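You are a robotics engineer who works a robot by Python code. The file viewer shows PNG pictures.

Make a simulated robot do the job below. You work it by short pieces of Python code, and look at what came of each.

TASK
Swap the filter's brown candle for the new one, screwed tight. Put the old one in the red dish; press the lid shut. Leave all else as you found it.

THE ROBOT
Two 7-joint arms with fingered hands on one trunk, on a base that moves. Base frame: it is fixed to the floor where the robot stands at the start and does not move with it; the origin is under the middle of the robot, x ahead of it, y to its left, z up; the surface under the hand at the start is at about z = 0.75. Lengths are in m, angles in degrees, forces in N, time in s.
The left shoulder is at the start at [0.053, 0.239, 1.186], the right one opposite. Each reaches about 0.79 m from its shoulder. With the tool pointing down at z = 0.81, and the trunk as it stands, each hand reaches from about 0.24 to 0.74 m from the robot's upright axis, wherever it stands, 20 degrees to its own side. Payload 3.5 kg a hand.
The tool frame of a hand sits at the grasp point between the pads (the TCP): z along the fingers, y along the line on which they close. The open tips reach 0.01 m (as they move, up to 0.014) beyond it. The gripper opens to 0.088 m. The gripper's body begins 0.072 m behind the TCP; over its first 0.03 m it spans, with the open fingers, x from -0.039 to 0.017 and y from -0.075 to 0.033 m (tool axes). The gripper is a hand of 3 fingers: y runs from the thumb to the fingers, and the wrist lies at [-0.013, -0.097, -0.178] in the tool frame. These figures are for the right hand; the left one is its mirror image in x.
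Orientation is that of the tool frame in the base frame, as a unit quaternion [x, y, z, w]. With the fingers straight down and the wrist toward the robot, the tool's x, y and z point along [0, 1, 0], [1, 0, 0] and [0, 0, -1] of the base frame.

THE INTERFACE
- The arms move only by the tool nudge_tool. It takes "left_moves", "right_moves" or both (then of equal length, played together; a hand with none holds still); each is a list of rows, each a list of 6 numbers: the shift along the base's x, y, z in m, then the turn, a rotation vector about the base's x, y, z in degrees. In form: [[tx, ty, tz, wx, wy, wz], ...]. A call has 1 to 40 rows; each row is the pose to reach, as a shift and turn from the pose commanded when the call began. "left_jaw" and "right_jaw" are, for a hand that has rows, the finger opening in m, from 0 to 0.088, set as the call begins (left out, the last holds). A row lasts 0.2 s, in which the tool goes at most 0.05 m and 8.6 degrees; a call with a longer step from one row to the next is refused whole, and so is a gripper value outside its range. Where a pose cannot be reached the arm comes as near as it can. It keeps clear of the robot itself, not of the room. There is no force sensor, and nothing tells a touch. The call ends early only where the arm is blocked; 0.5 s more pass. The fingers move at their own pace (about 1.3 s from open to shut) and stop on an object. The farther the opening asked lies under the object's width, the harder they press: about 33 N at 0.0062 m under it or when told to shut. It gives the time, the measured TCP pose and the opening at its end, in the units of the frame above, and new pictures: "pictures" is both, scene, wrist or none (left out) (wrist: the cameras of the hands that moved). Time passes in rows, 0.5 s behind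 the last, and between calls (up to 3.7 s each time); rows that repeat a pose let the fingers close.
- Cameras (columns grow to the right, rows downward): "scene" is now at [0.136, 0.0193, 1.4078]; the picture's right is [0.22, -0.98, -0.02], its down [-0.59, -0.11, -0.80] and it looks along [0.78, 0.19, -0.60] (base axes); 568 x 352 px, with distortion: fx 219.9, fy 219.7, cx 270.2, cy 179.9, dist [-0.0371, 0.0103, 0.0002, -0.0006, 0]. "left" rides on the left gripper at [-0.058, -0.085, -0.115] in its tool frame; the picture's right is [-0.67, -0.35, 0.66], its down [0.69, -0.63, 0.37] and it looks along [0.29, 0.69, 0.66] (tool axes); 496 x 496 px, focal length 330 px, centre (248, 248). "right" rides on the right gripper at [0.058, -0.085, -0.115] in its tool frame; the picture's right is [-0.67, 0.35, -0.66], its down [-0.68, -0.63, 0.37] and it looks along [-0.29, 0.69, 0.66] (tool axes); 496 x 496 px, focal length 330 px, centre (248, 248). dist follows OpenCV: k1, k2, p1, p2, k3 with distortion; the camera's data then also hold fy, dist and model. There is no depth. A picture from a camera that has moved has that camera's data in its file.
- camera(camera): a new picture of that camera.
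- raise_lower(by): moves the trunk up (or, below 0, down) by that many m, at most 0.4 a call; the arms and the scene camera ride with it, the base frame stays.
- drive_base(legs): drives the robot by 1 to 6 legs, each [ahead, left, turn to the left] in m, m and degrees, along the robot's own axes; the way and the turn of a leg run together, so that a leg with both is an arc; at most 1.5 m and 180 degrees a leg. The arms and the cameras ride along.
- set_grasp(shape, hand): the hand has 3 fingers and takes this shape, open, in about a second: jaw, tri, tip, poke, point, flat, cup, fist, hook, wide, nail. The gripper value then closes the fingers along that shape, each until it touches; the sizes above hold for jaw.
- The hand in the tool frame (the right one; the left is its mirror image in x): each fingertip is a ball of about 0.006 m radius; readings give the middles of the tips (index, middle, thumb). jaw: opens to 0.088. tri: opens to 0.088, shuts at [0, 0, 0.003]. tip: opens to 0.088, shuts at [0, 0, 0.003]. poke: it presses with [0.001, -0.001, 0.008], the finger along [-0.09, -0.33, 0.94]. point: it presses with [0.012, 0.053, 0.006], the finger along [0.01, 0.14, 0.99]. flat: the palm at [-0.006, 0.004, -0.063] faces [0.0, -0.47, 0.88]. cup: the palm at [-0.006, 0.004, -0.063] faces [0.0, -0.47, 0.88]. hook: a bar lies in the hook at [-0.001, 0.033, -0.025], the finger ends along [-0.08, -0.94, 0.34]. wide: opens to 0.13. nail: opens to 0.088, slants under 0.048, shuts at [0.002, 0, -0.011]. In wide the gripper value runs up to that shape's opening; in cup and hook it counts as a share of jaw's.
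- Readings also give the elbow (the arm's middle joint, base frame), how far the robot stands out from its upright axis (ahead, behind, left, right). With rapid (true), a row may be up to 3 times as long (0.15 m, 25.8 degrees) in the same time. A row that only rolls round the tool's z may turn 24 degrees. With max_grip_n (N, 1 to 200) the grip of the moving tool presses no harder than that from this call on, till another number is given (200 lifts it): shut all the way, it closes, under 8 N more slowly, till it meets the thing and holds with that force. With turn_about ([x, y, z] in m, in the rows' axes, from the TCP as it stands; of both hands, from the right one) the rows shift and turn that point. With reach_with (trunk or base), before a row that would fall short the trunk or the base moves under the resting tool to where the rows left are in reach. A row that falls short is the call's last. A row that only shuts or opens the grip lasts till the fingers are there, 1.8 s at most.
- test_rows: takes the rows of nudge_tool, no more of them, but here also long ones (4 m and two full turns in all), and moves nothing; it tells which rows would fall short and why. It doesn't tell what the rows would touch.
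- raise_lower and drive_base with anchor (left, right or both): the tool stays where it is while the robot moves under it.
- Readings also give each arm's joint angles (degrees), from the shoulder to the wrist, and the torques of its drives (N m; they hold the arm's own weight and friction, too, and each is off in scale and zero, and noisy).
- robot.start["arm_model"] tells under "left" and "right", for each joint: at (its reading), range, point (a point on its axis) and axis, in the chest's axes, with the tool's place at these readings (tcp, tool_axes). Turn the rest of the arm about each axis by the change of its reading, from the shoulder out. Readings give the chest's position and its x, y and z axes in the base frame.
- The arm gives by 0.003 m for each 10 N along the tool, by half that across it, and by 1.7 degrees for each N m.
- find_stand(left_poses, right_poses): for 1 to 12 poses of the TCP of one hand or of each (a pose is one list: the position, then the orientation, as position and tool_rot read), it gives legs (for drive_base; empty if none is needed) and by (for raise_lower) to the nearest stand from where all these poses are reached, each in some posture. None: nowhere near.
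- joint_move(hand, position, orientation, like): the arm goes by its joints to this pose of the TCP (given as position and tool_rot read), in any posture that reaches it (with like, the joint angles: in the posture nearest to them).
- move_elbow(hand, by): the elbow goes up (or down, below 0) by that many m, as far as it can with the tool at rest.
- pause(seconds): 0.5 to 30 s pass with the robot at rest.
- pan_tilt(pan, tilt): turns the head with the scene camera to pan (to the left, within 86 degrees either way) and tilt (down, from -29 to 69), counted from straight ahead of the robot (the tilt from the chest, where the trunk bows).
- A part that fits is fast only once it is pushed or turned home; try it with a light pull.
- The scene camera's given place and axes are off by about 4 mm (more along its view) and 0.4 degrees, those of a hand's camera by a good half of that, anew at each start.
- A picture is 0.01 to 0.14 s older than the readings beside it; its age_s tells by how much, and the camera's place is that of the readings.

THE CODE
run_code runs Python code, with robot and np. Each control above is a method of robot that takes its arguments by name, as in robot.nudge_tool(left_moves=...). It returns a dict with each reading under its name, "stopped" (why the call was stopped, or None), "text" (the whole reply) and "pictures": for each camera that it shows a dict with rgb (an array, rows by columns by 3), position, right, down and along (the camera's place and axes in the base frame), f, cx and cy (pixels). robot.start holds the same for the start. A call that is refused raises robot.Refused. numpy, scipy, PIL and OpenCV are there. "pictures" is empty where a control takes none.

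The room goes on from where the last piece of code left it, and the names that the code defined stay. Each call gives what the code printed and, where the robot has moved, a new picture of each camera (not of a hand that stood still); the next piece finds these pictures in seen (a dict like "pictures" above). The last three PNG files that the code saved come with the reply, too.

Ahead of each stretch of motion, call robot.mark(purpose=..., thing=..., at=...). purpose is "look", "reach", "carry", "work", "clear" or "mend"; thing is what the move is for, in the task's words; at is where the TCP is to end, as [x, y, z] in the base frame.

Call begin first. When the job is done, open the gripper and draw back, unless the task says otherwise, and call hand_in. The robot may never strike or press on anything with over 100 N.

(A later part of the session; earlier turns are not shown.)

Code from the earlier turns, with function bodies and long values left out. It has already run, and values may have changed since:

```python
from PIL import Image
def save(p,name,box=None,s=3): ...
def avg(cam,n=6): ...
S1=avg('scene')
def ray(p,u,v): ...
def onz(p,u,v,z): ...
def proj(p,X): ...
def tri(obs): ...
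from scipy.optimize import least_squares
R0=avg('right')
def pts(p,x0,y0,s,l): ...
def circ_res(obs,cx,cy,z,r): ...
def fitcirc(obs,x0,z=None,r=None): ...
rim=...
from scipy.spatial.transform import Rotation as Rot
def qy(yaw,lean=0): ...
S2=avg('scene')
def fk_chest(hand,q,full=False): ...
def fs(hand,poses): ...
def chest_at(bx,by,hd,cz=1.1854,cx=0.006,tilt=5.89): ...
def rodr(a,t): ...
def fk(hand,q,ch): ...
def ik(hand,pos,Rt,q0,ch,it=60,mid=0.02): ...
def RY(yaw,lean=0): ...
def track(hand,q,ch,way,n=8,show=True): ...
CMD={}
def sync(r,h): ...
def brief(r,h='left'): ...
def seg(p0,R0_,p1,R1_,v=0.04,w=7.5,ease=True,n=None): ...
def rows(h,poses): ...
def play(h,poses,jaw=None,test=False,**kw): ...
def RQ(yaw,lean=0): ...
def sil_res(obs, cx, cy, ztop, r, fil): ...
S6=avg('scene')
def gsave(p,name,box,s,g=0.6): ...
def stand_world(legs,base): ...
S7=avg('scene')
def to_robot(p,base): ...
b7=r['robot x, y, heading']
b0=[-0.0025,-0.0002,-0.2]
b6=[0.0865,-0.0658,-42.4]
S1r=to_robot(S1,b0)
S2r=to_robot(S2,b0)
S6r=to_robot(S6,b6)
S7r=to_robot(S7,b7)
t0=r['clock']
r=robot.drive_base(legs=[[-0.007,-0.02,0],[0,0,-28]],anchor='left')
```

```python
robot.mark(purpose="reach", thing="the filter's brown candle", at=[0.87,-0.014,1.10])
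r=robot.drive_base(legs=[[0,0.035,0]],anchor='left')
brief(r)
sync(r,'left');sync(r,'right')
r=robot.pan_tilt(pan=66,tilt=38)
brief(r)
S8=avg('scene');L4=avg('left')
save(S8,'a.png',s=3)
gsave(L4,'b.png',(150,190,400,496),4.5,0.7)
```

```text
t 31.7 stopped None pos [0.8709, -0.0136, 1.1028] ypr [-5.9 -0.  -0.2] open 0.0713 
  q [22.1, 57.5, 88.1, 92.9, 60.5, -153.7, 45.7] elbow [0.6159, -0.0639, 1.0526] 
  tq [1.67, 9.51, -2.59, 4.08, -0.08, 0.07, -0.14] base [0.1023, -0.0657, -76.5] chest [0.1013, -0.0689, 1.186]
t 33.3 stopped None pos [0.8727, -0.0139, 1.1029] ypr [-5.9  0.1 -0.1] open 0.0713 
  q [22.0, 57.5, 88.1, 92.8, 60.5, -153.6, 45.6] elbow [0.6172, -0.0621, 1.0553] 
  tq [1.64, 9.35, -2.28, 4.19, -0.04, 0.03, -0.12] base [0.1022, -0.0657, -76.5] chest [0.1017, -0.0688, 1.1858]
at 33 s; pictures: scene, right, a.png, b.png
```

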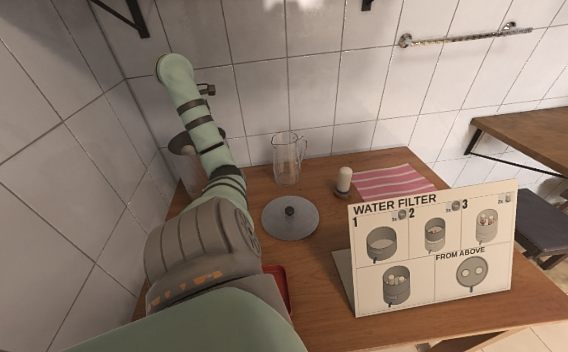

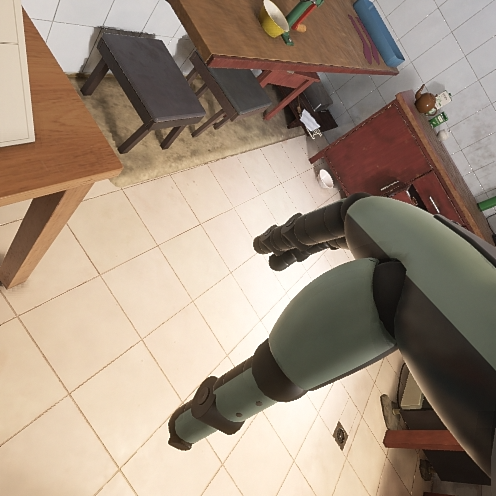

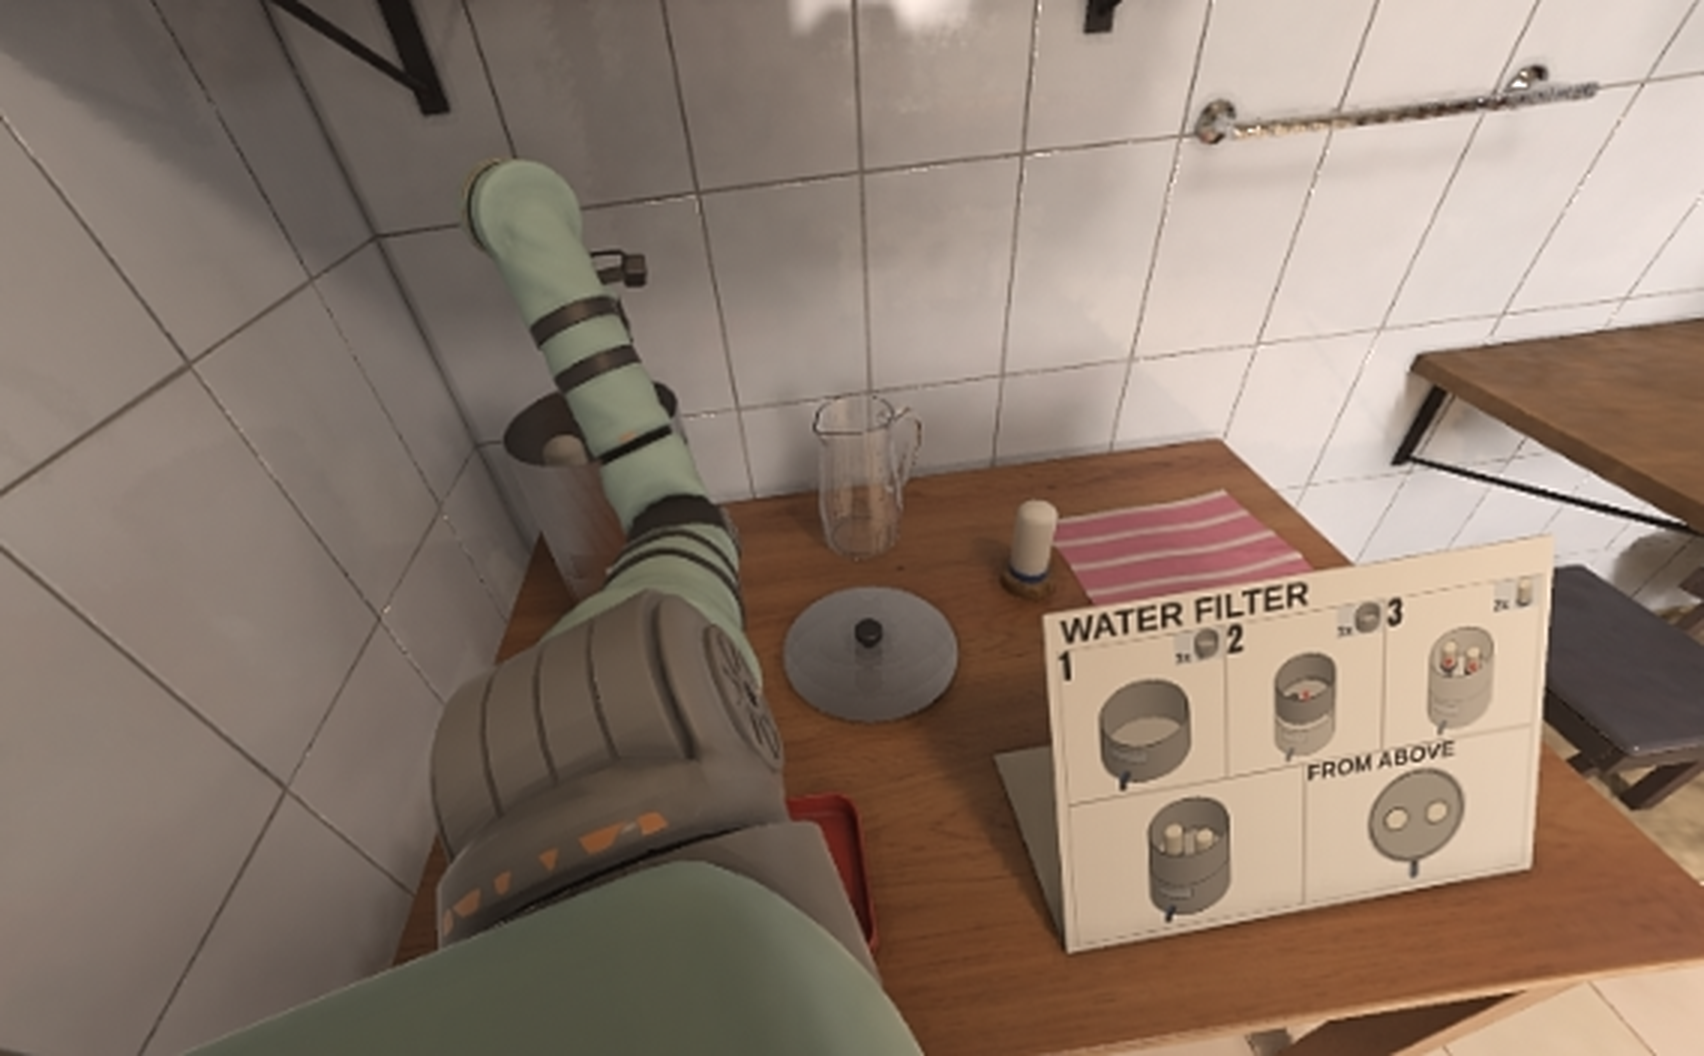

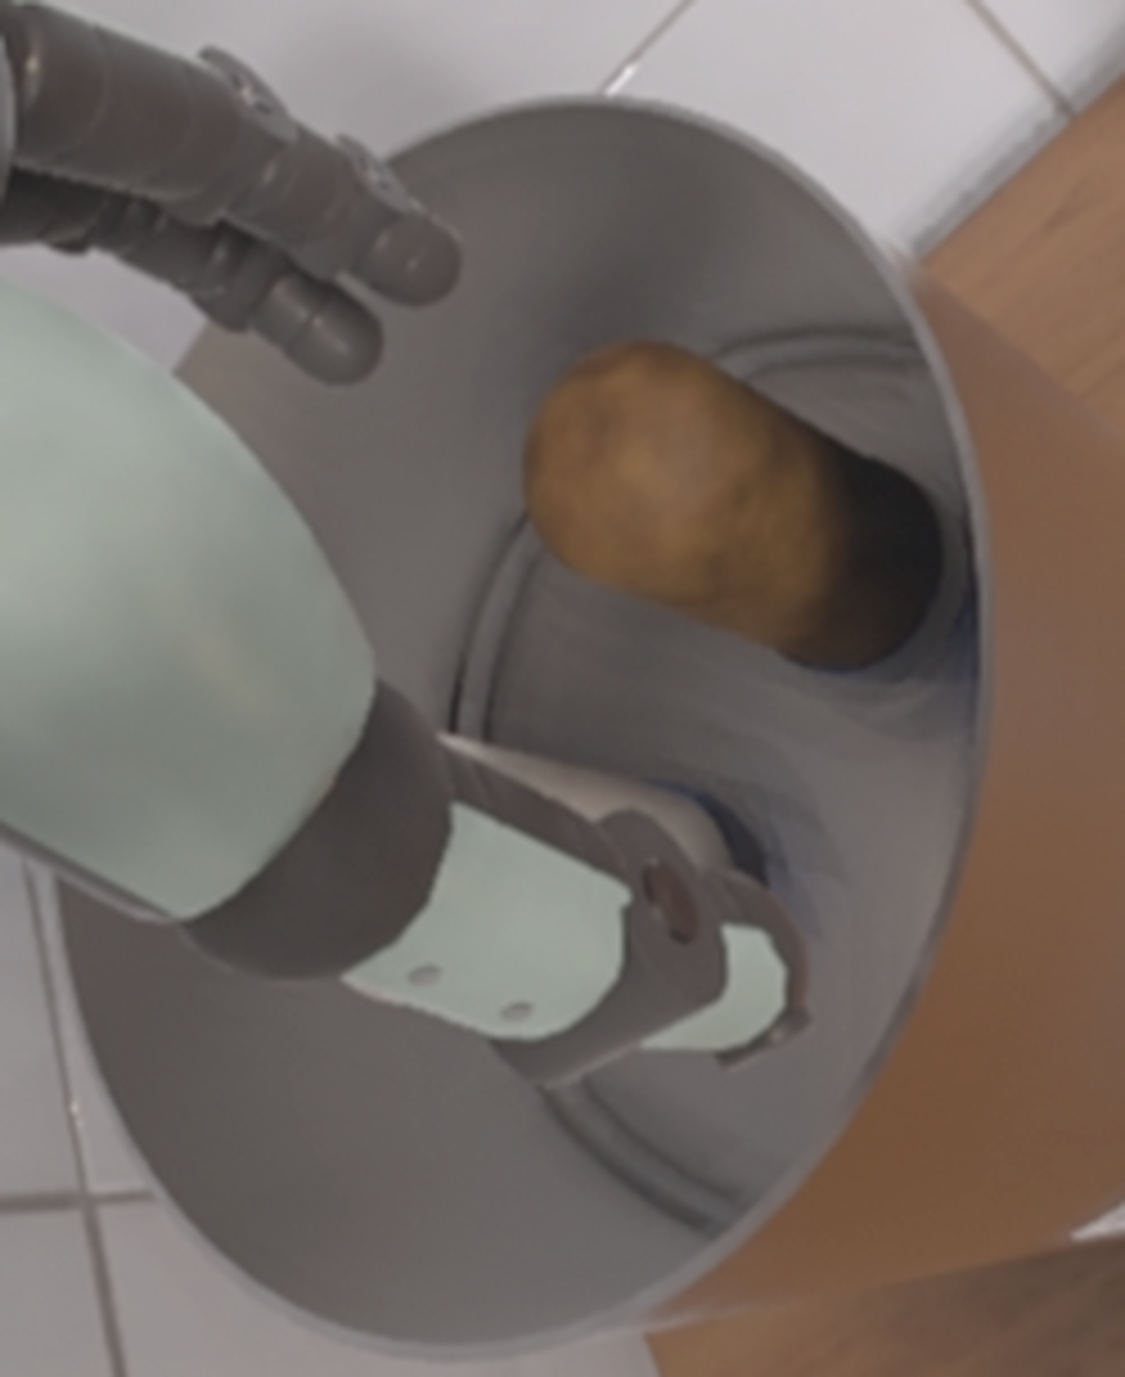

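```python
from scipy.ndimage import map_coordinates, gaussian_filter
from PIL import ImageDraw
rim4=pts(L4,150,190,4.5,[(400,152),(500,107),(600,97),(720,122),(830,200),(920,315),(970,450),(993,600),(985,760),(950,910),(880,1070),(780,1215),(650,1310),(480,1360),(300,1320),(170,1210),(85,1050),(57,900)])
print('rim L4 r=.1075',fitcirc(rim4,[.955,.043,1.01,.1075],r=.1075))
print('rim L4+scene',fitcirc(rim4+rim,[.955,.043,1.01,.1075]))
sil4=pts(L4,150,190,4.5,[(525,465),(545,405),(590,358),(650,340),(710,358),(770,397),(830,435),(540,535),(590,583),(660,610),(740,640)])
def fitsil(obs,x0,fix={}):
    def un(x):
        x=list(x)
        for k,v in fix.items(): x[k]=v
        return x
    s=least_squares(lambda x:sil_res(obs,*un(x)),x0,x_scale=0.01,diff_step=1e-3); return np.round(un(s.x),4),np.round(s.fun,1)
print(fitsil(sil4,[.96,0,1.0,.0246,.018],{3:.0246}))
silR=pts(R0,50,0,6,[(1125,0),(1155,45),(1168,100),(1160,150)])+pts(S1,30,50,9,[(567,295),(585,250),(635,234),(690,248),(720,290)])
print(fitsil(sil4+silR,[.96,0,1.0,.0246,.018]))
bb=pts(L4,150,190,4.5,[(875,458),(925,495),(942,555),(925,620),(870,665),(815,670)])
print('bottom ring',fitcirc(bb,[.96,0,.89,.026],r=.026))
def overlay(p,curves,name,box,s,g=0.7):
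    im=Image.fromarray((255*(p['rgb']/255.)**g).astype(np.uint8)).crop(box); im=im.resize((int(im.width*s),int(im.height*s)),Image.LANCZOS); d=ImageDraw.Draw(im)
    for C,col in curves:
        q=(proj(p,C)-box[:2])*s
        for a in q: d.ellipse([a[0]-1,a[1]-1,a[0]+1,a[1]+1],fill=col)
    im.save(name)
def circ(cx,cy,z,r,n=90):
    t=np.linspace(0,2*np.pi,n,endpoint=False); return np.stack([cx+r*np.cos(t),cy+r*np.sin(t),z+0*t],1)
print('check new candle in S8',proj(S8,[[.7923,-.4765,.873],[.7923,-.4765,.745]])*3, 'card', proj(S8,[[0.364,-0.322,.75]])*3)
```

```text
rim L4 r=.1075 (array([0.9397, 0.0477, 1.0165, 0.1075]), array([-0.5,  0.6,  0.4,  0.6, -0.4,  0.2, -0.4, -0.3, -0.5, -0.5, -0.3,
        1.4,  0.4,  0. , -0.5, -0.2,  0.2, -0.6]))
rim L4+scene (array([0.9346, 0.0437, 1.0233, 0.104 ]), array([-1. ,  0.1, -0.2, -0.1, -1.1, -0.4, -0.9, -0.8, -0.8, -0.7, -0.3,
        1.5,  0.7,  0.4, -0.1,  0.1,  0.3, -0.6, -0. ,  0.5,  1.9,  1.7,
        1.5,  0.7, -1.4, -2.1, -2.5, -2.5, -2.7,  1.8,  2.4,  2.5,  3.1,
        1.8, -0.2, -1.2, -0.6,  1.2,  1.2,  1.3, -1.5, -1.7, -1.8]))
(array([0.9505, 0.0033, 0.9977, 0.0246, 0.0107]), array([ 0.1, -0. ,  0. ,  0.2,  0.4, -0.1, -0.5, -0.2,  0. ,  0.1,  0.1]))
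(array([ 0.939 , -0.0018,  1.0088,  0.0233,  0.0056]), array([ 0.7,  0.5,  0. , -0.6, -0.6, -1. , -1.3,  0.1,  0.2,  0.3,  0.2,
       -2.9, -2.5, -0.9,  3.9, -2. ,  2.2,  3. ,  0.7, -0.2]))
bottom ring (array([0.9548, 0.0049, 0.8974, 0.026 ]), array([-0. ,  0.1, -0.1,  0.1, -0.1,  0.1]))
check new candle in S8 [[1035.92467095  509.66390718]
 [1023.96481941  582.71651854]] card [[1065.06833593  944.99979978]]
at 33 s; pictures: none, as the robot has not moved
```

```python
def to_tool(p,r,h='left'):
    R=Rot.from_quat(r[h+'_tool_rot']).as_matrix(); q=dict(p); q['position']=R.T@(p['position']-np.array(r[h+'_position']))
    for k in('right','down','along'): q[k]=R.T@p[k]
    return q
Lt=to_tool(L4,r); print(Lt['position'],Lt['right'],Lt['down'],Lt['along'])
print(r['left_fingertips']); print('tips proj',(proj(Lt,np.array(r['left_fingertips']))-[150,190])*4.5)
def onx(p,u,v,x):
    o,d=ray(p,u,v); return np.round(o+d*(x-o[0])/d[0],4)
for n,(u,v,x) in dict(mcp_out=(140,181,-.005),pip_out=(200,201,-.005),dip_out=(228,221,-.005),idx_in=(190,238,-.005),th_tip=(322,410,0),th_out1=(270,432,0),th_out2=(205,406,0),th_out3=(100,342,0),th_in1=(298,372,0),th_in2=(235,342,0),th_in3=(195,280,0),th_in4=(130,246,0)).items():
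    print(n,onx(Lt,u,v,x))
sync(r,'left')
C0=np.array([0.951,0.003])
def chain(h,way,**kw):
    p,R=CMD[h]; out=[]
    for p1,R1 in way:
        out+=seg(p,R,p1,R1,**kw); p,R=np.array(p1,float),R1
    return out
for a,b in ((-45,55),(-55,60),(-60,70),(-65,75)):
    ps=[(np.r_[C0,1.05],RQ(a)),(np.r_[C0,.965],RQ(a)),(np.r_[C0,.965],RQ(0)),(np.r_[C0,.965],RQ(b)),(np.r_[C0,.965],RQ(10)),(np.r_[C0,1.15],RQ(10))]
    print(a,b,play('left',ps,test=True))
```

```text
[-0.0588667  -0.08636364 -0.11449722] [-0.670454   -0.34798988  0.65526252] [ 0.6844129  -0.63094651  0.36512932] [0.28635257 0.69326476 0.66134811]
[[-0.005, 0.0421, 0.002], [0.0096, 0.0426, 0.0032], [-0.0001, -0.0426, 0.0024]]
tips proj [[404.36077089 247.51385421]
 [332.54142931 328.21501092]
 [702.84525182 920.01166111]]
mcp_out [-0.005   0.051  -0.0598]
pip_out [-0.005   0.0705 -0.0178]
dip_out [-0.005   0.0659  0.0031]
idx_in [-0.005   0.0223 -0.0394]
th_tip [ 0.     -0.0483  0.0087]
th_out1 [ 0.     -0.0564 -0.0287]
th_out2 [ 0.     -0.0498 -0.0515]
th_out3 [-0.    -0.036 -0.079]
th_in1 [ 0.     -0.0327  0.0051]
th_in2 [ 0.     -0.0253 -0.0288]
th_in3 [ 0.      0.0016 -0.0389]
th_in4 [ 0.      0.0063 -0.0666]
-45 55 every row is in reach
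-55 60 every row is in reach
-60 70 every row is in reach
-65 75 left hand would fall short: row 1, 2 (row 1: the arm is stretched; short by 0.003 m and 2.0 degrees; another posture of the arm reaches the last pose; with reach_with the robot looks for a place from which the rows are in reach)
at 33 s; pictures: scene
```

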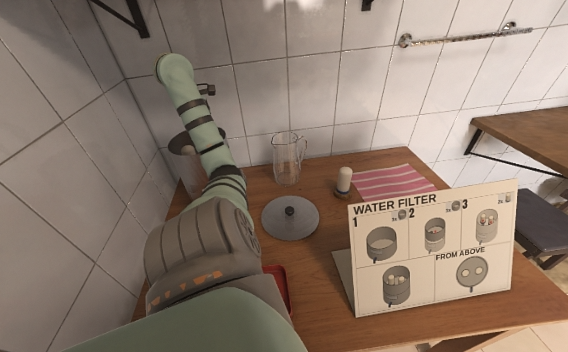

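```python
tgt=[0.951,0.003,1.04]
robot.mark(purpose="reach", thing="the filter's brown candle", at=[0.951,0.003,0.97])
r=play('left',seg(*CMD['left'],tgt,RQ(-42)),jaw=0.068); brief(r)
L5=avg('left')
def cand(cx,cy,zt,r_=.0246,fil=.012,h=.1):
    return np.vstack([circ(cx,cy,zt-fil,r_),circ(cx,cy,zt-h,r_),circ(cx,cy,zt,r_-fil,30)])
overlay(L5,[(cand(.9505,.0033,.9977),'lime'),(circ(.9397,.0477,1.0165,.1075,200),'red')],'a.png',(130,130,496,496),3.5)
```

```text
t 35.2 stopped None pos [0.9509, 0.0027, 1.0405] ypr [-41.7  -0.1  -0. ] open 0.0691 
  q [5.0, 69.9, 94.1, 49.4, 67.0, -117.8, -7.3] elbow [0.6302, 0.0142, 1.1039] 
  tq [0.4, 11.2, -0.59, 6.35, 0.14, 0.12, -0.11] base [0.1022, -0.0657, -76.5] chest [0.1019, -0.0684, 1.1857]
at 35 s; pictures: scene, left, a.png
```

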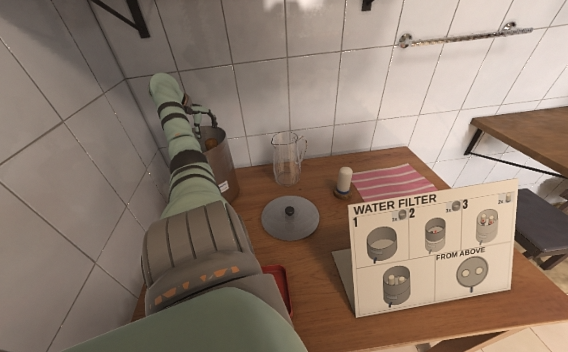

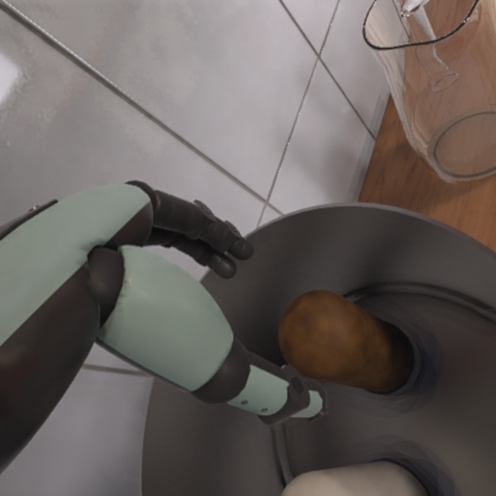

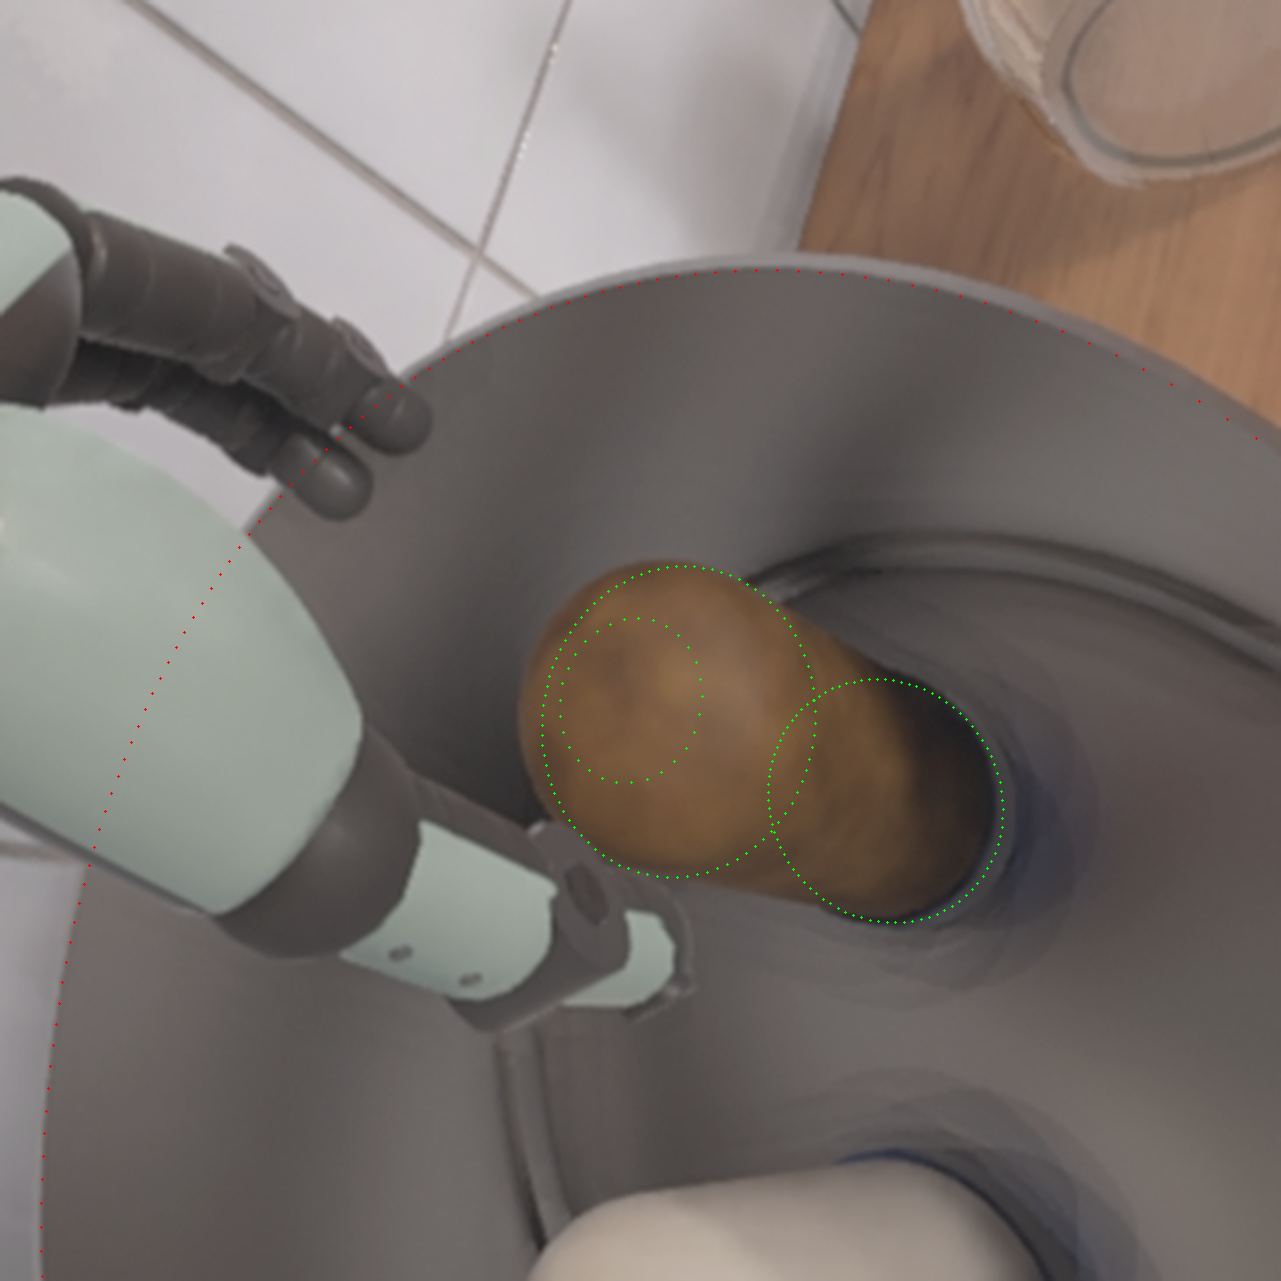

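```python
Lt5=to_tool(L5,r); tips=np.array(r['left_fingertips'])
print('proj',(proj(Lt5,tips)-[130,130])*3.5,'seen (396,418) (338,484)')
print(Lt5['position'])
sil5=pts(L5,130,130,3.5,[(519,705),(535,645),(575,592),(630,563),(680,559),(740,576),(800,611),(860,652),(535,785),(720,886),(790,900)])
print(fitsil(sil4+sil5,[.95,0,1.0,.0246,.012]))
def corr(p,dx=-0.0012,dy=-0.0016):
    q=dict(p); q['position']=p['position']+dx*p['right']+dy*p['down']; return q
L4c=corr(L4);L5c=corr(L5)
def swap(obs,m): return [(m[id(p)],u,v) for p,u,v in obs]
m={id(L4):L4c,id(L5):L5c}
print(fitsil(swap(sil4+sil5,m),[.95,0,1.0,.0246,.012]))
rim5=pts(L5,130,130,3.5,[(470,332),(560,290),(660,262),(780,252),(900,266),(1030,301),(1160,357),(1275,425),(247,528),(84,870),(52,1030),(41,1200)])
print(fitcirc(rim4+rim5,[.94,.047,1.016,.1075]))
print(fitcirc(swap(rim4+rim5,m),[.94,.047,1.016,.1075]))
print('tips corrected',(proj(to_tool(L5c,r),tips)-[130,130])*3.5)
```

```text
proj [[389.4005015  415.16792854]
 [331.92801426 475.71348506]
 [617.47927175 917.13233488]] seen (396,418) (338,484)
[-0.05811419 -0.08525805 -0.11330828]
(array([0.95  , 0.003 , 0.9988, 0.0244, 0.0097]), array([-0.5, -0.7, -0.6, -0.2,  0.4, -0.1, -0.5, -0.6,  0.2,  0.3,  0.3,
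        0.8,  0.7,  0.5,  0.1, -0.1,  0.2,  0.3, -0.5,  0.4, -0.1, -0.2]))
(array([0.9498, 0.002 , 1.0024, 0.0242, 0.0102]), array([-0.4, -0.5, -0.4, -0.1,  0.4, -0.1, -0.5, -0.4,  0.2,  0.3,  0.3,
        0.7,  0.5,  0.4,  0.1, -0.1,  0.2,  0.3, -0.5,  0.3, -0.2, -0.2]))
(array([0.9371, 0.0456, 1.0204, 0.1057]), array([-1. ,  0.2,  0. ,  0.3, -0.7,  0.1, -0.4, -0.3, -0.4, -0.3, -0. ,
        1.6,  0.7,  0.2, -0.5, -0.3, -0. , -0.9,  0.3,  0.8,  1.1,  0.9,
       -0.2, -0.7, -0.6, -0.3,  0. ,  0.2,  0.2, -0.3]))
(array([0.9371, 0.0443, 1.0232, 0.1047]), array([-0.7,  0.4,  0.2,  0.5, -0.5,  0.1, -0.4, -0.3, -0.5, -0.5, -0.2,
        1.5,  0.6,  0.2, -0.3, -0.1,  0.2, -0.6,  0.2,  0.7,  1.1,  0.9,
       -0.2, -0.7, -0.6, -0.3, -0.1, -0.1, -0.1, -0.6]))
tips corrected [[397.11075426 425.4476853 ]
 [339.50751041 485.81896409]
 [628.63475311 932.00558635]]
at 35 s; pictures: none, as the robot has not moved
```

```python
C0=np.array([0.950,0.0025]); ZG=0.971
robot.mark(purpose="reach", thing="the filter's brown candle", at=[0.95,0.0025,ZG])
r=play('left',seg(*CMD['left'],np.r_[C0,ZG],RQ(-42),v=0.025)); brief(r)
L6=avg('left',3)
r=play('left',[CMD['left']],jaw=0.0); brief(r); print(r['left_fingertips'])
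L7=avg('left'); S9=avg('scene')
cur=[(cand(.95,.0025,1.0),'lime'),(circ(.9371,.045,1.0215,.1052,200),'red')]
overlay(L7,cur,'a.png',(0,0,496,496),2.5)
```

```text
t 37.1 stopped None pos [0.9495, 0.0024, 0.9729] ypr [-42.1  -0.1  -0.2] open 0.0691 
  q [4.0, 62.8, 92.8, 49.8, 64.6, -109.0, -14.8] elbow [0.6151, 0.0143, 1.0705] 
  tq [-0.08, 11.16, -0.44, 6.73, 0.1, 0.04, -0.09] base [0.1022, -0.0657, -76.5] chest [0.1019, -0.0684, 1.1858]
t 39.0 stopped None pos [0.9496, 0.0027, 0.9727] ypr [-42.1  -0.   -0.3] open 0.0344 
  q [4.0, 62.8, 92.8, 49.7, 64.6, -109.0, -14.8] elbow [0.6151, 0.0143, 1.0705] 
  tq [0.3, 11.08, -0.71, 7.31, 0.02, 0.02, -0.11] base [0.1022, -0.0657, -76.5] chest [0.1029, -0.068, 1.1854]
[[-0.0068, 0.0268, 0.0041], [0.0094, 0.027, 0.0038], [-0.0002, -0.0246, 0.0021]]
at 39 s; pictures: scene, left, a.png
```

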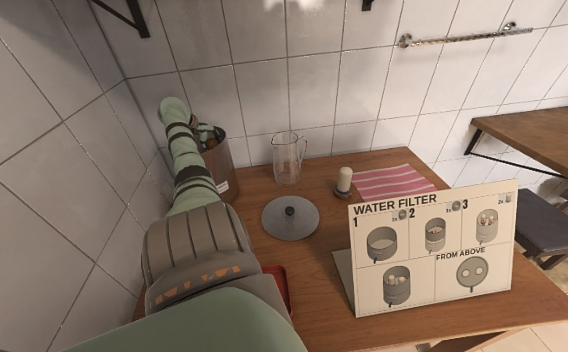

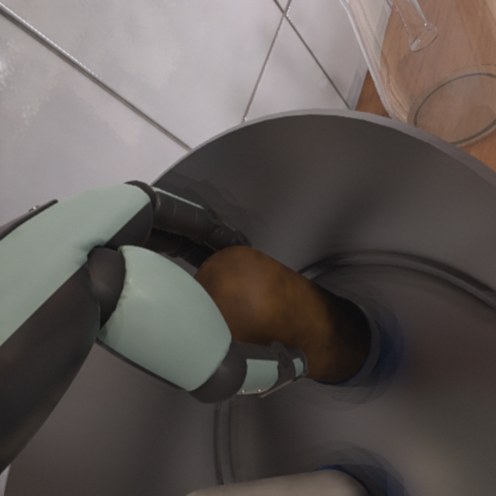

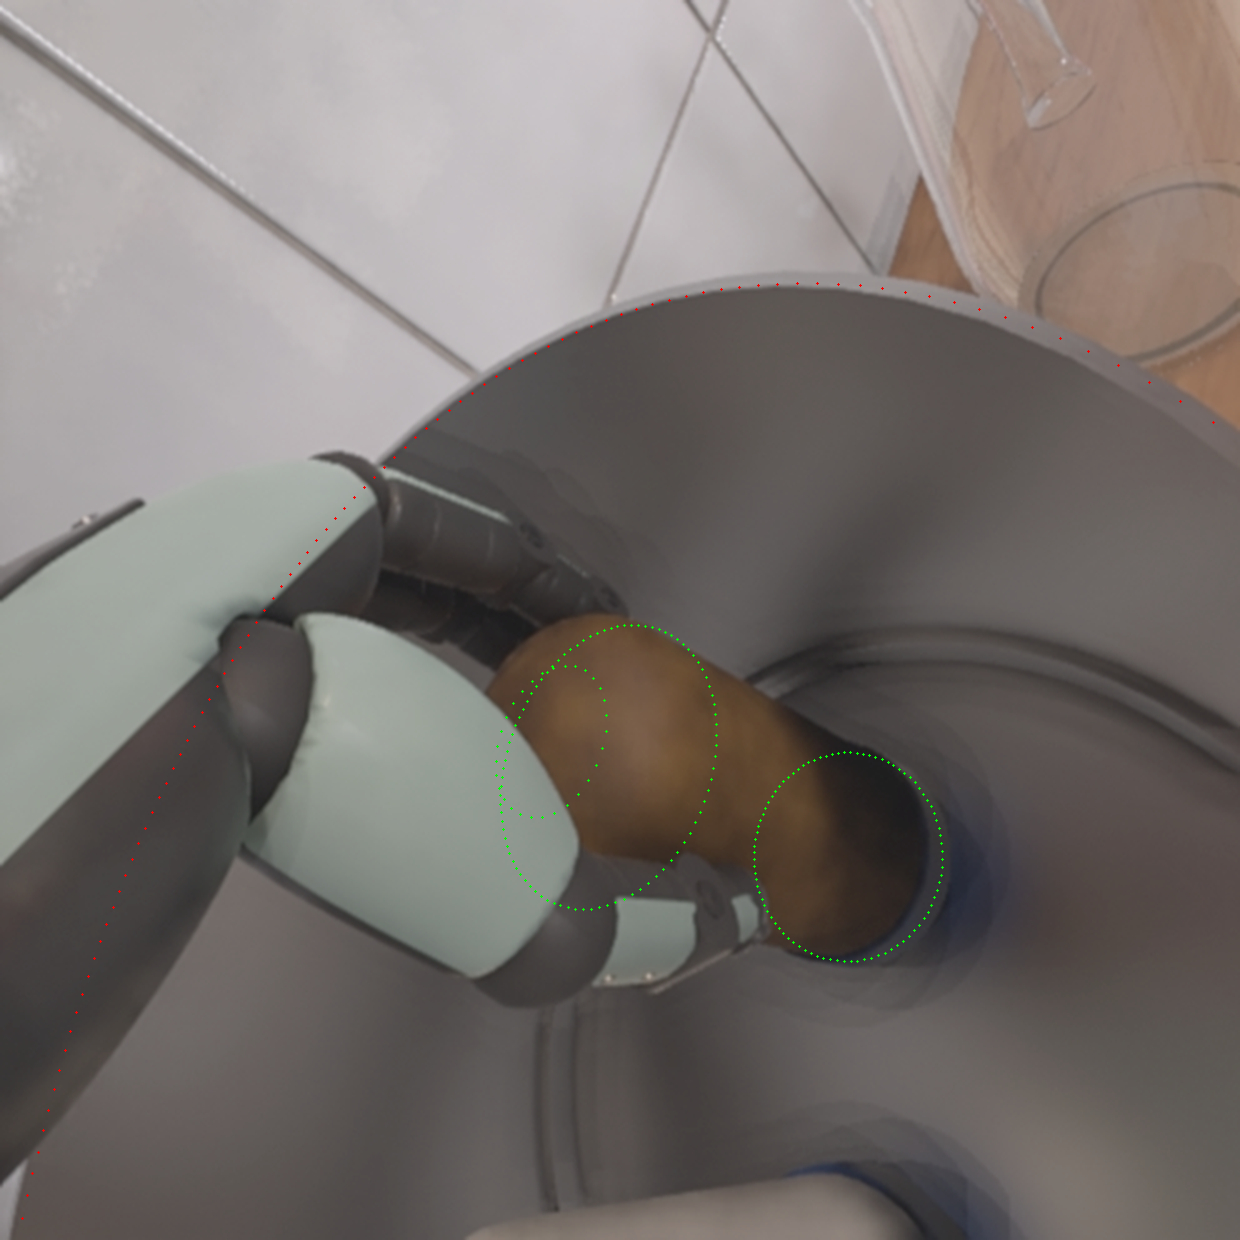

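```python
def tipsw(r,h='left'): return Rot.from_quat(r[h+'_tool_rot']).apply(np.array(r[h+'_fingertips']))+np.array(r[h+'_position'])
tw=tipsw(r); print(tw, np.linalg.norm(tw[:,:2]-C0,axis=1))
cur=[(cand(.95,.0025,1.002),'lime')]
overlay(corr(L6,dy=-.001),cur,'a.png',(130,170,400,430),4.5)
overlay(corr(L7,dy=-.001),cur+[(circ(*t,.006,20),'red') for t in tw],'b.png',(130,170,400,430),4.5)
```

```text
[[ 0.96491513 -0.0203265   0.96863588]
 [ 0.97592483 -0.00843934  0.96886356]
 [ 0.93120684  0.0190363   0.9705959 ]] [0.02726738 0.02813834 0.02503261]
at 39 s; pictures: a.png, b.png
```

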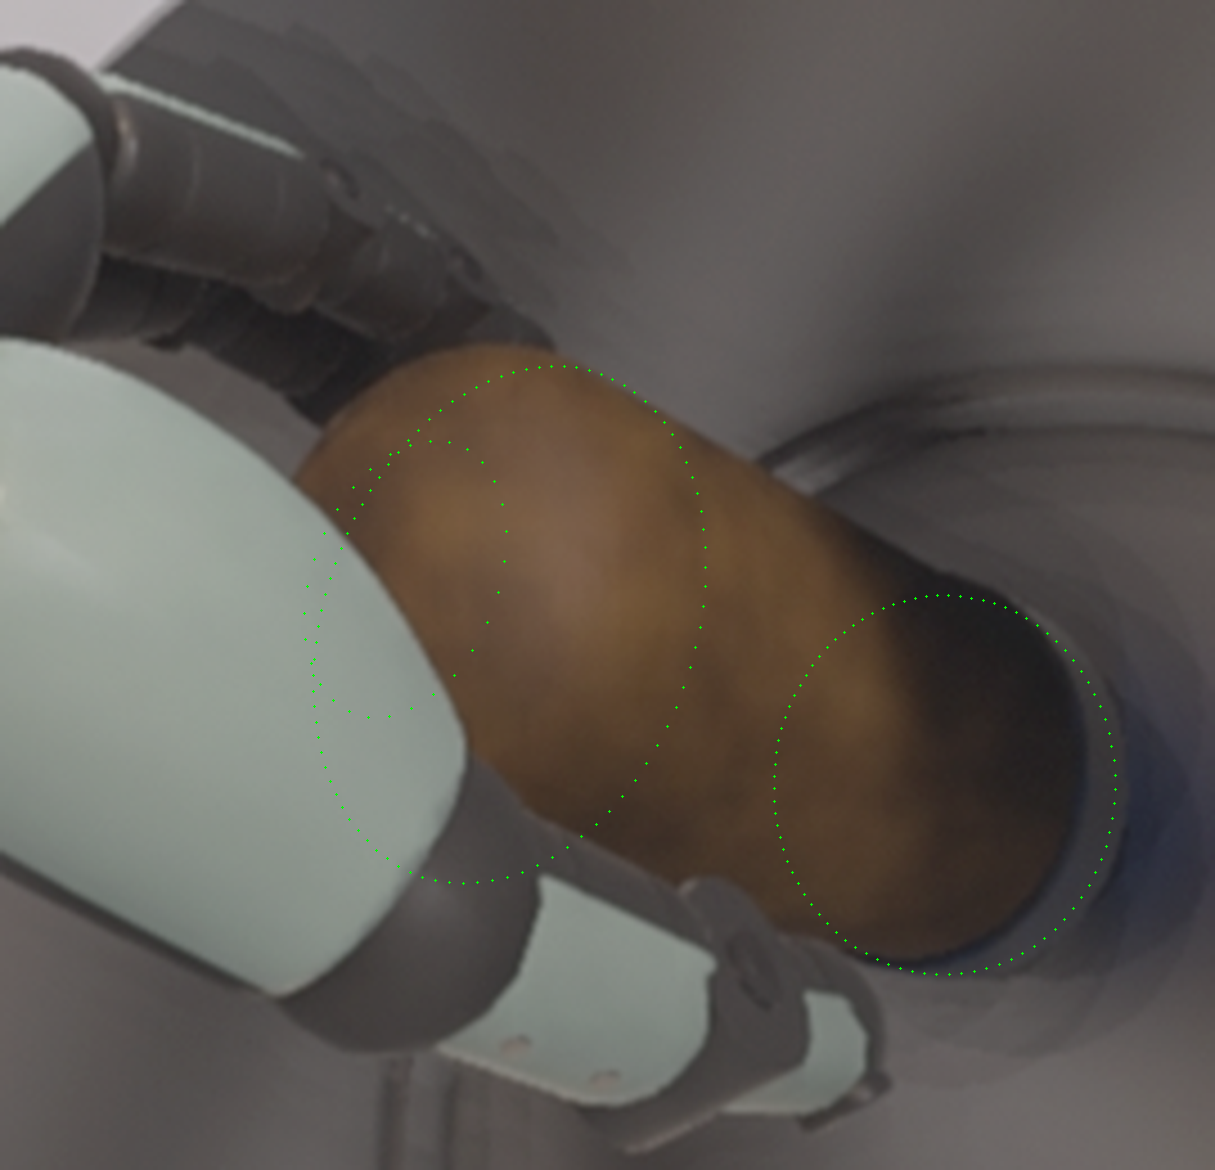

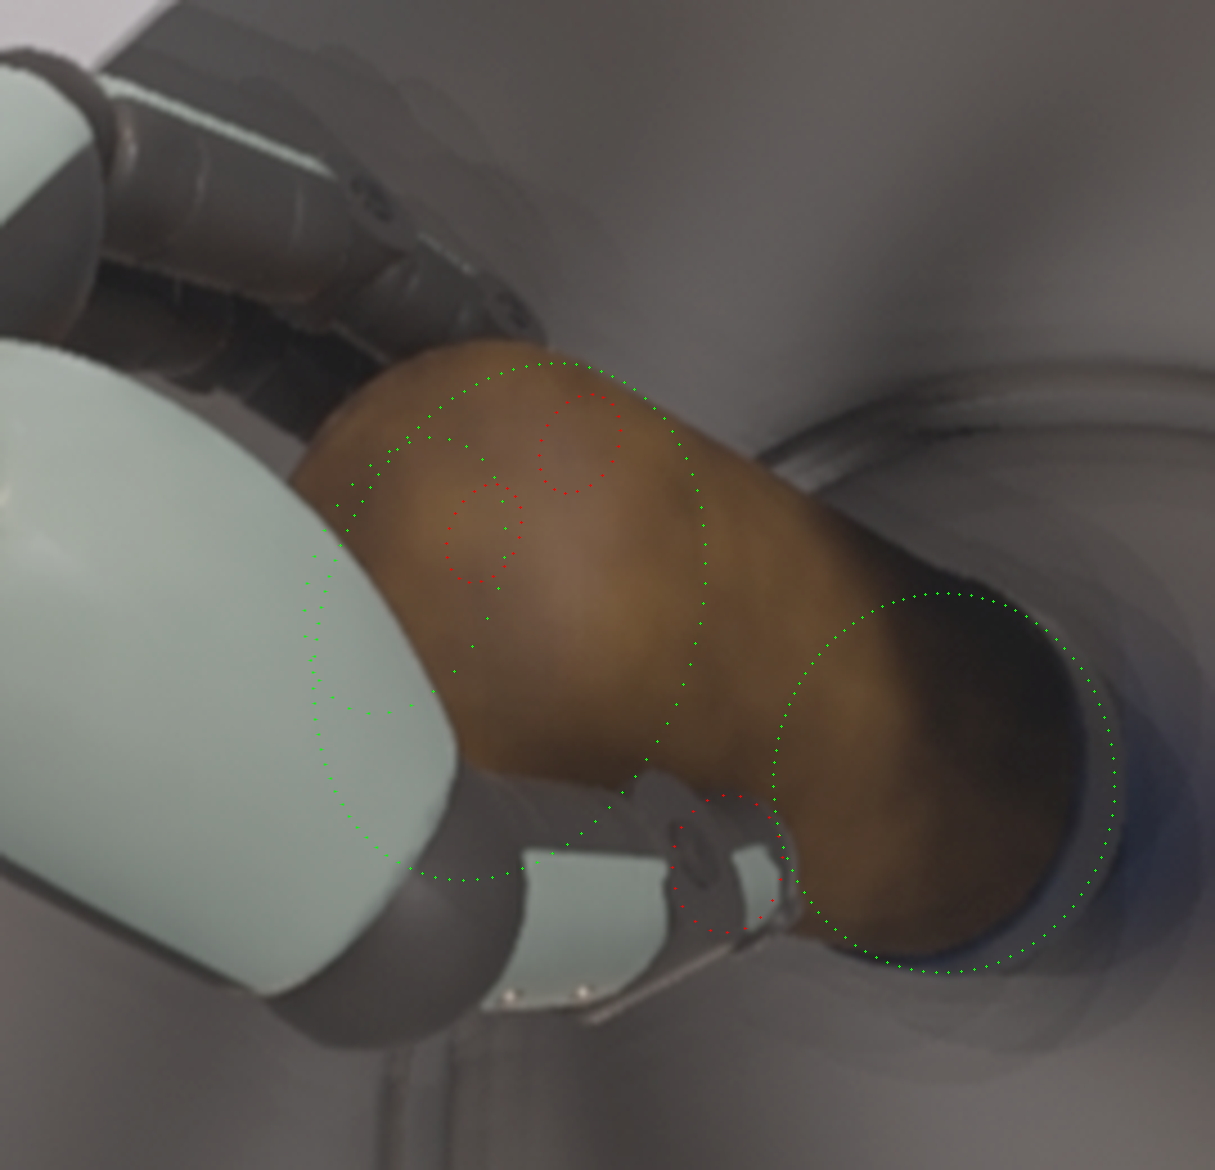

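```python
r7=r
robot.mark(purpose="work", thing="unscrew the brown candle", at=[0.95,0.0025,ZG])
r=play('left',seg(*CMD['left'],np.r_[C0,ZG+0.0005],RQ(-17),w=6)); brief(r); print(r['left_fingertips'])
L8=avg('left'); S10=avg('scene'); r8=r
cur=[(circ(.9371,.045,1.0215,.1052,200),'red')]
overlay(L8,cur,'a.png',(0,0,496,496),2.5)
im=Image.new('RGB',(1400,1120))
for i,s_ in enumerate((S9,S10)): im.paste(Image.fromarray(s_['rgb']).crop((160,90,260,250)).resize((700,1120),Image.LANCZOS),(700*i,0))
im.save('b.png')
```

```text
t 40.6 stopped None pos [0.9505, 0.003, 0.9718] ypr [-17.2   0.1  -0.1] open 0.034 
  q [6.1, 55.1, 88.3, 65.4, 50.7, -104.8, 9.8] elbow [0.6048, 0.0014, 1.0349] 
  tq [0.64, 9.39, -0.68, 6.41, -0.06, -0.41, -0.05] base [0.1022, -0.0657, -76.4] chest [0.1032, -0.0678, 1.1841]
[[-0.0042, 0.026, 0.0031], [0.011, 0.0264, 0.0036], [-0.0027, -0.0262, 0.0018]]
at 41 s; pictures: scene, left, a.png, b.png
```

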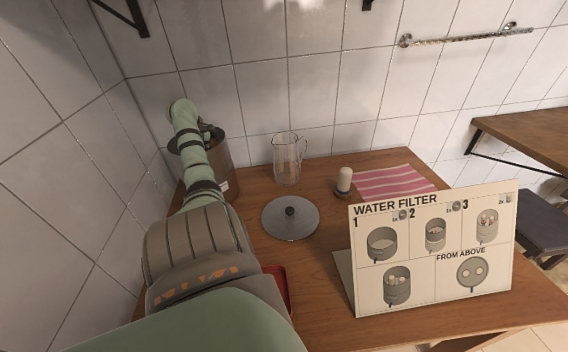

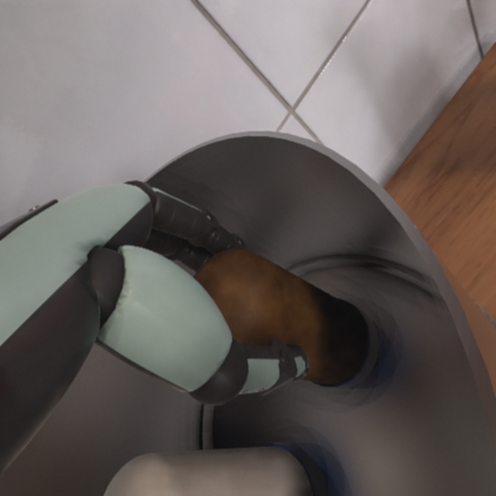

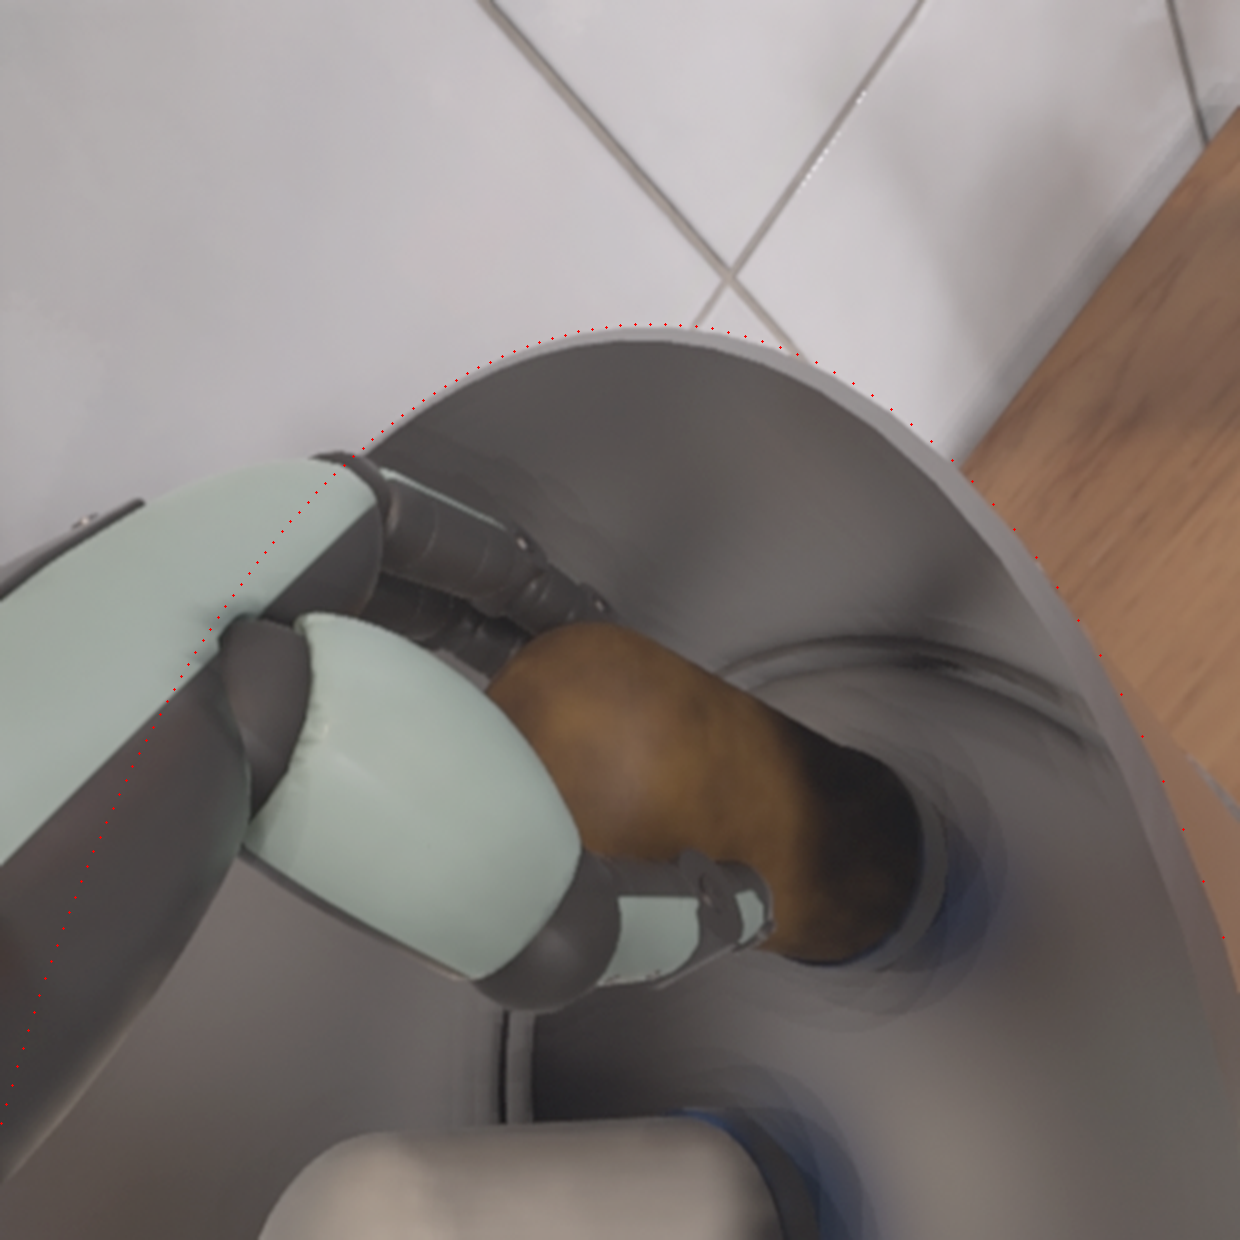

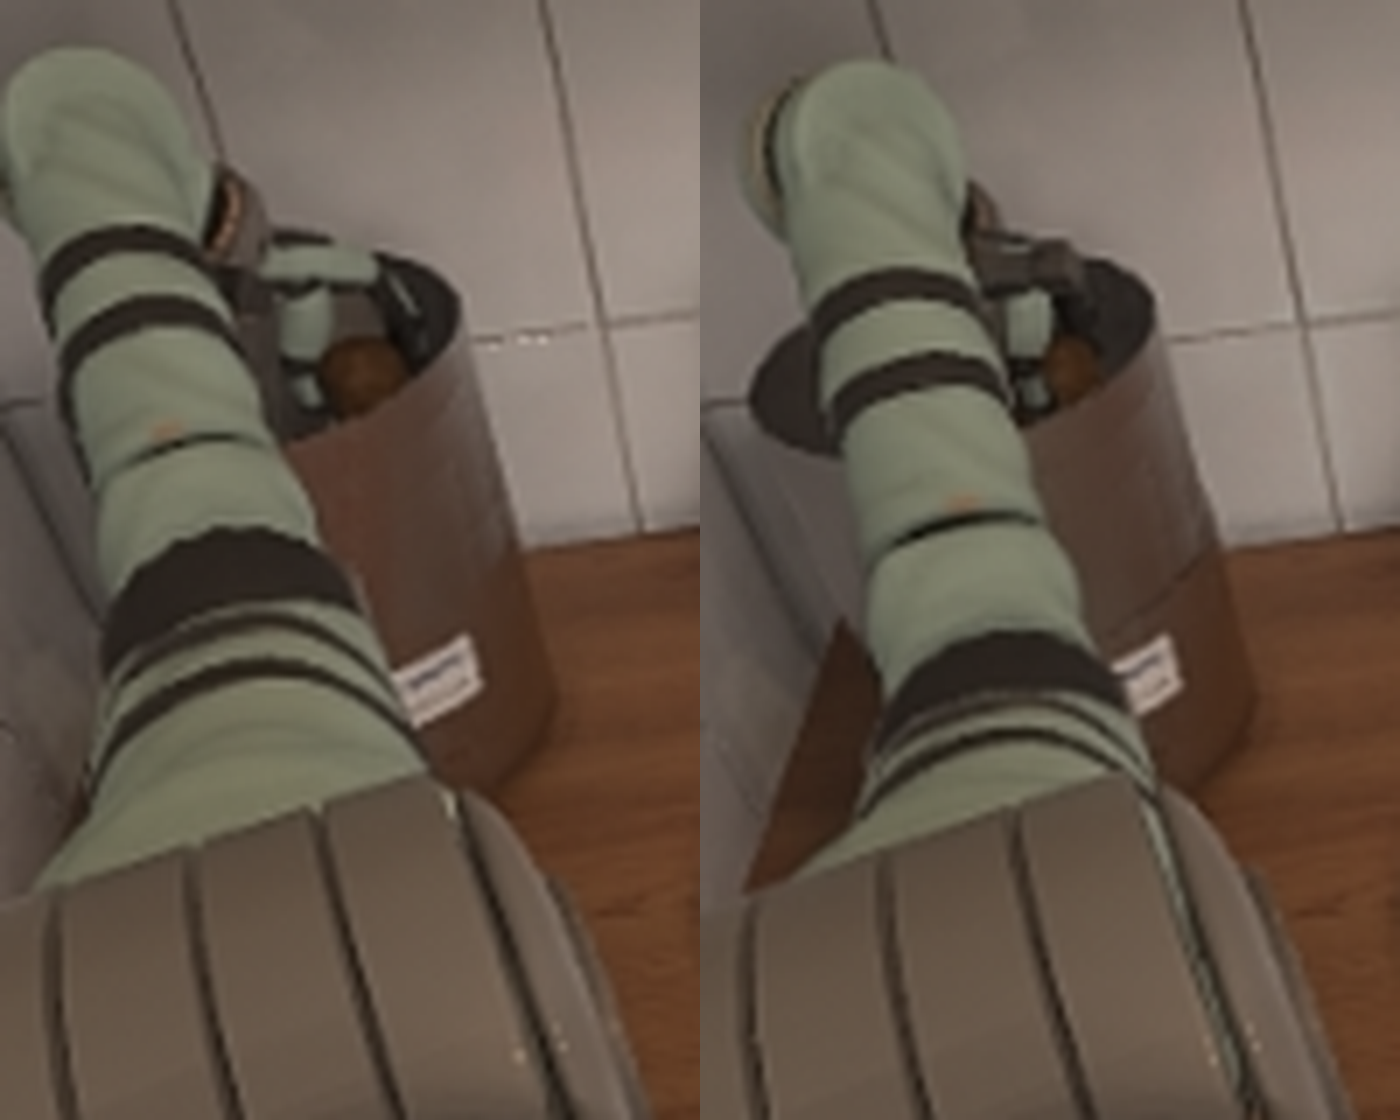

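```python
sil6=pts(L6,130,170,4.5,[(297,475),(345,405),(420,358),(495,343),(560,353),(650,395),(750,457),(840,512),(910,555),(800,940)])
def corr6(p,x):
    q=dict(p); B=np.array([p['right'],p['down'],p['along']]).T
    q['position']=p['position']+B@x[:3]; B2=B@Rot.from_rotvec(x[3:6]).as_matrix()
    q['right'],q['down'],q['along']=B2.T; return q
rim7=pts(L7,0,0,2.5,[(385,458),(480,375),(600,312),(700,282),(800,271),(900,277),(1000,298),(1130,356),(1235,422),(20,1185)])
tipobs=np.array([[396,418],[338,484]])/3.5+130
tile=[(L4,150+628/4.5,190+70/4.5)]
def res(x):
    m={id(p):corr6(p,x[:6]) for p in (L4,L5,L6,L7)}
    a=sil_res(swap(sil4+sil5+sil6,m),*x[6:11])*1.6
    b=circ_res(swap(rim4+rim5+rim7,m),*x[11:15])
    c=(proj(corr6(Lt5,x[:6]),tips[:2])-tipobs).ravel()
    return np.r_[a,b,c,x[:3]/0.002*0.6,x[3:6]/0.004*0.6]
s=least_squares(res,np.r_[np.zeros(6)+1e-4,.949,.0025,1.005,.0235,.012,.937,.045,1.02,.105],x_scale=0.003,jac='3-point',diff_step=None)
print(np.round(s.x,4)); print(np.round(s.fun,1))
XC=s.x[:6].copy()
def cc(p): return corr6(p,XC)
```

```text
[ 6.0000e-04 -7.0000e-04  2.8000e-03  2.7000e-03 -8.8000e-03 -3.2000e-03
  9.4870e-01  1.5000e-03  1.0055e+00  2.3500e-02  1.0600e-02  9.3640e-01
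  4.3400e-02  1.0243e+00  1.0280e-01]
[-0.1 -0.3 -0.2  0.2  0.8  0.1 -0.4 -0.2  0.6  0.6  0.4  0.7  0.4  0.
 -0.4 -0.7 -0.   0.2 -1.1  0.3 -0.2 -0.6 -0.5  0.4  0.  -0.1  0.   0.9
  0.4  0.  -0.4 -1.   0.4  1.3  0.9  0.9 -0.3  0.3 -0.2 -0.  -0.1 -0.1
  0.2  1.8  0.8  0.2 -0.3  0.1  0.8  0.2  0.1  0.4  0.6  0.1 -1.2 -1.9
 -2.2 -2.1 -0.  -0.3 -0.7 -1.6 -0.4  1.1  0.5  0.5  0.6  0.9  1.8  0.3
 -0.8 -1.1 -0.3  1.5 -0.4  0.1  0.2 -0.2  0.8  0.4 -1.3 -0.5]
at 41 s; pictures: none, as the robot has not moved
```

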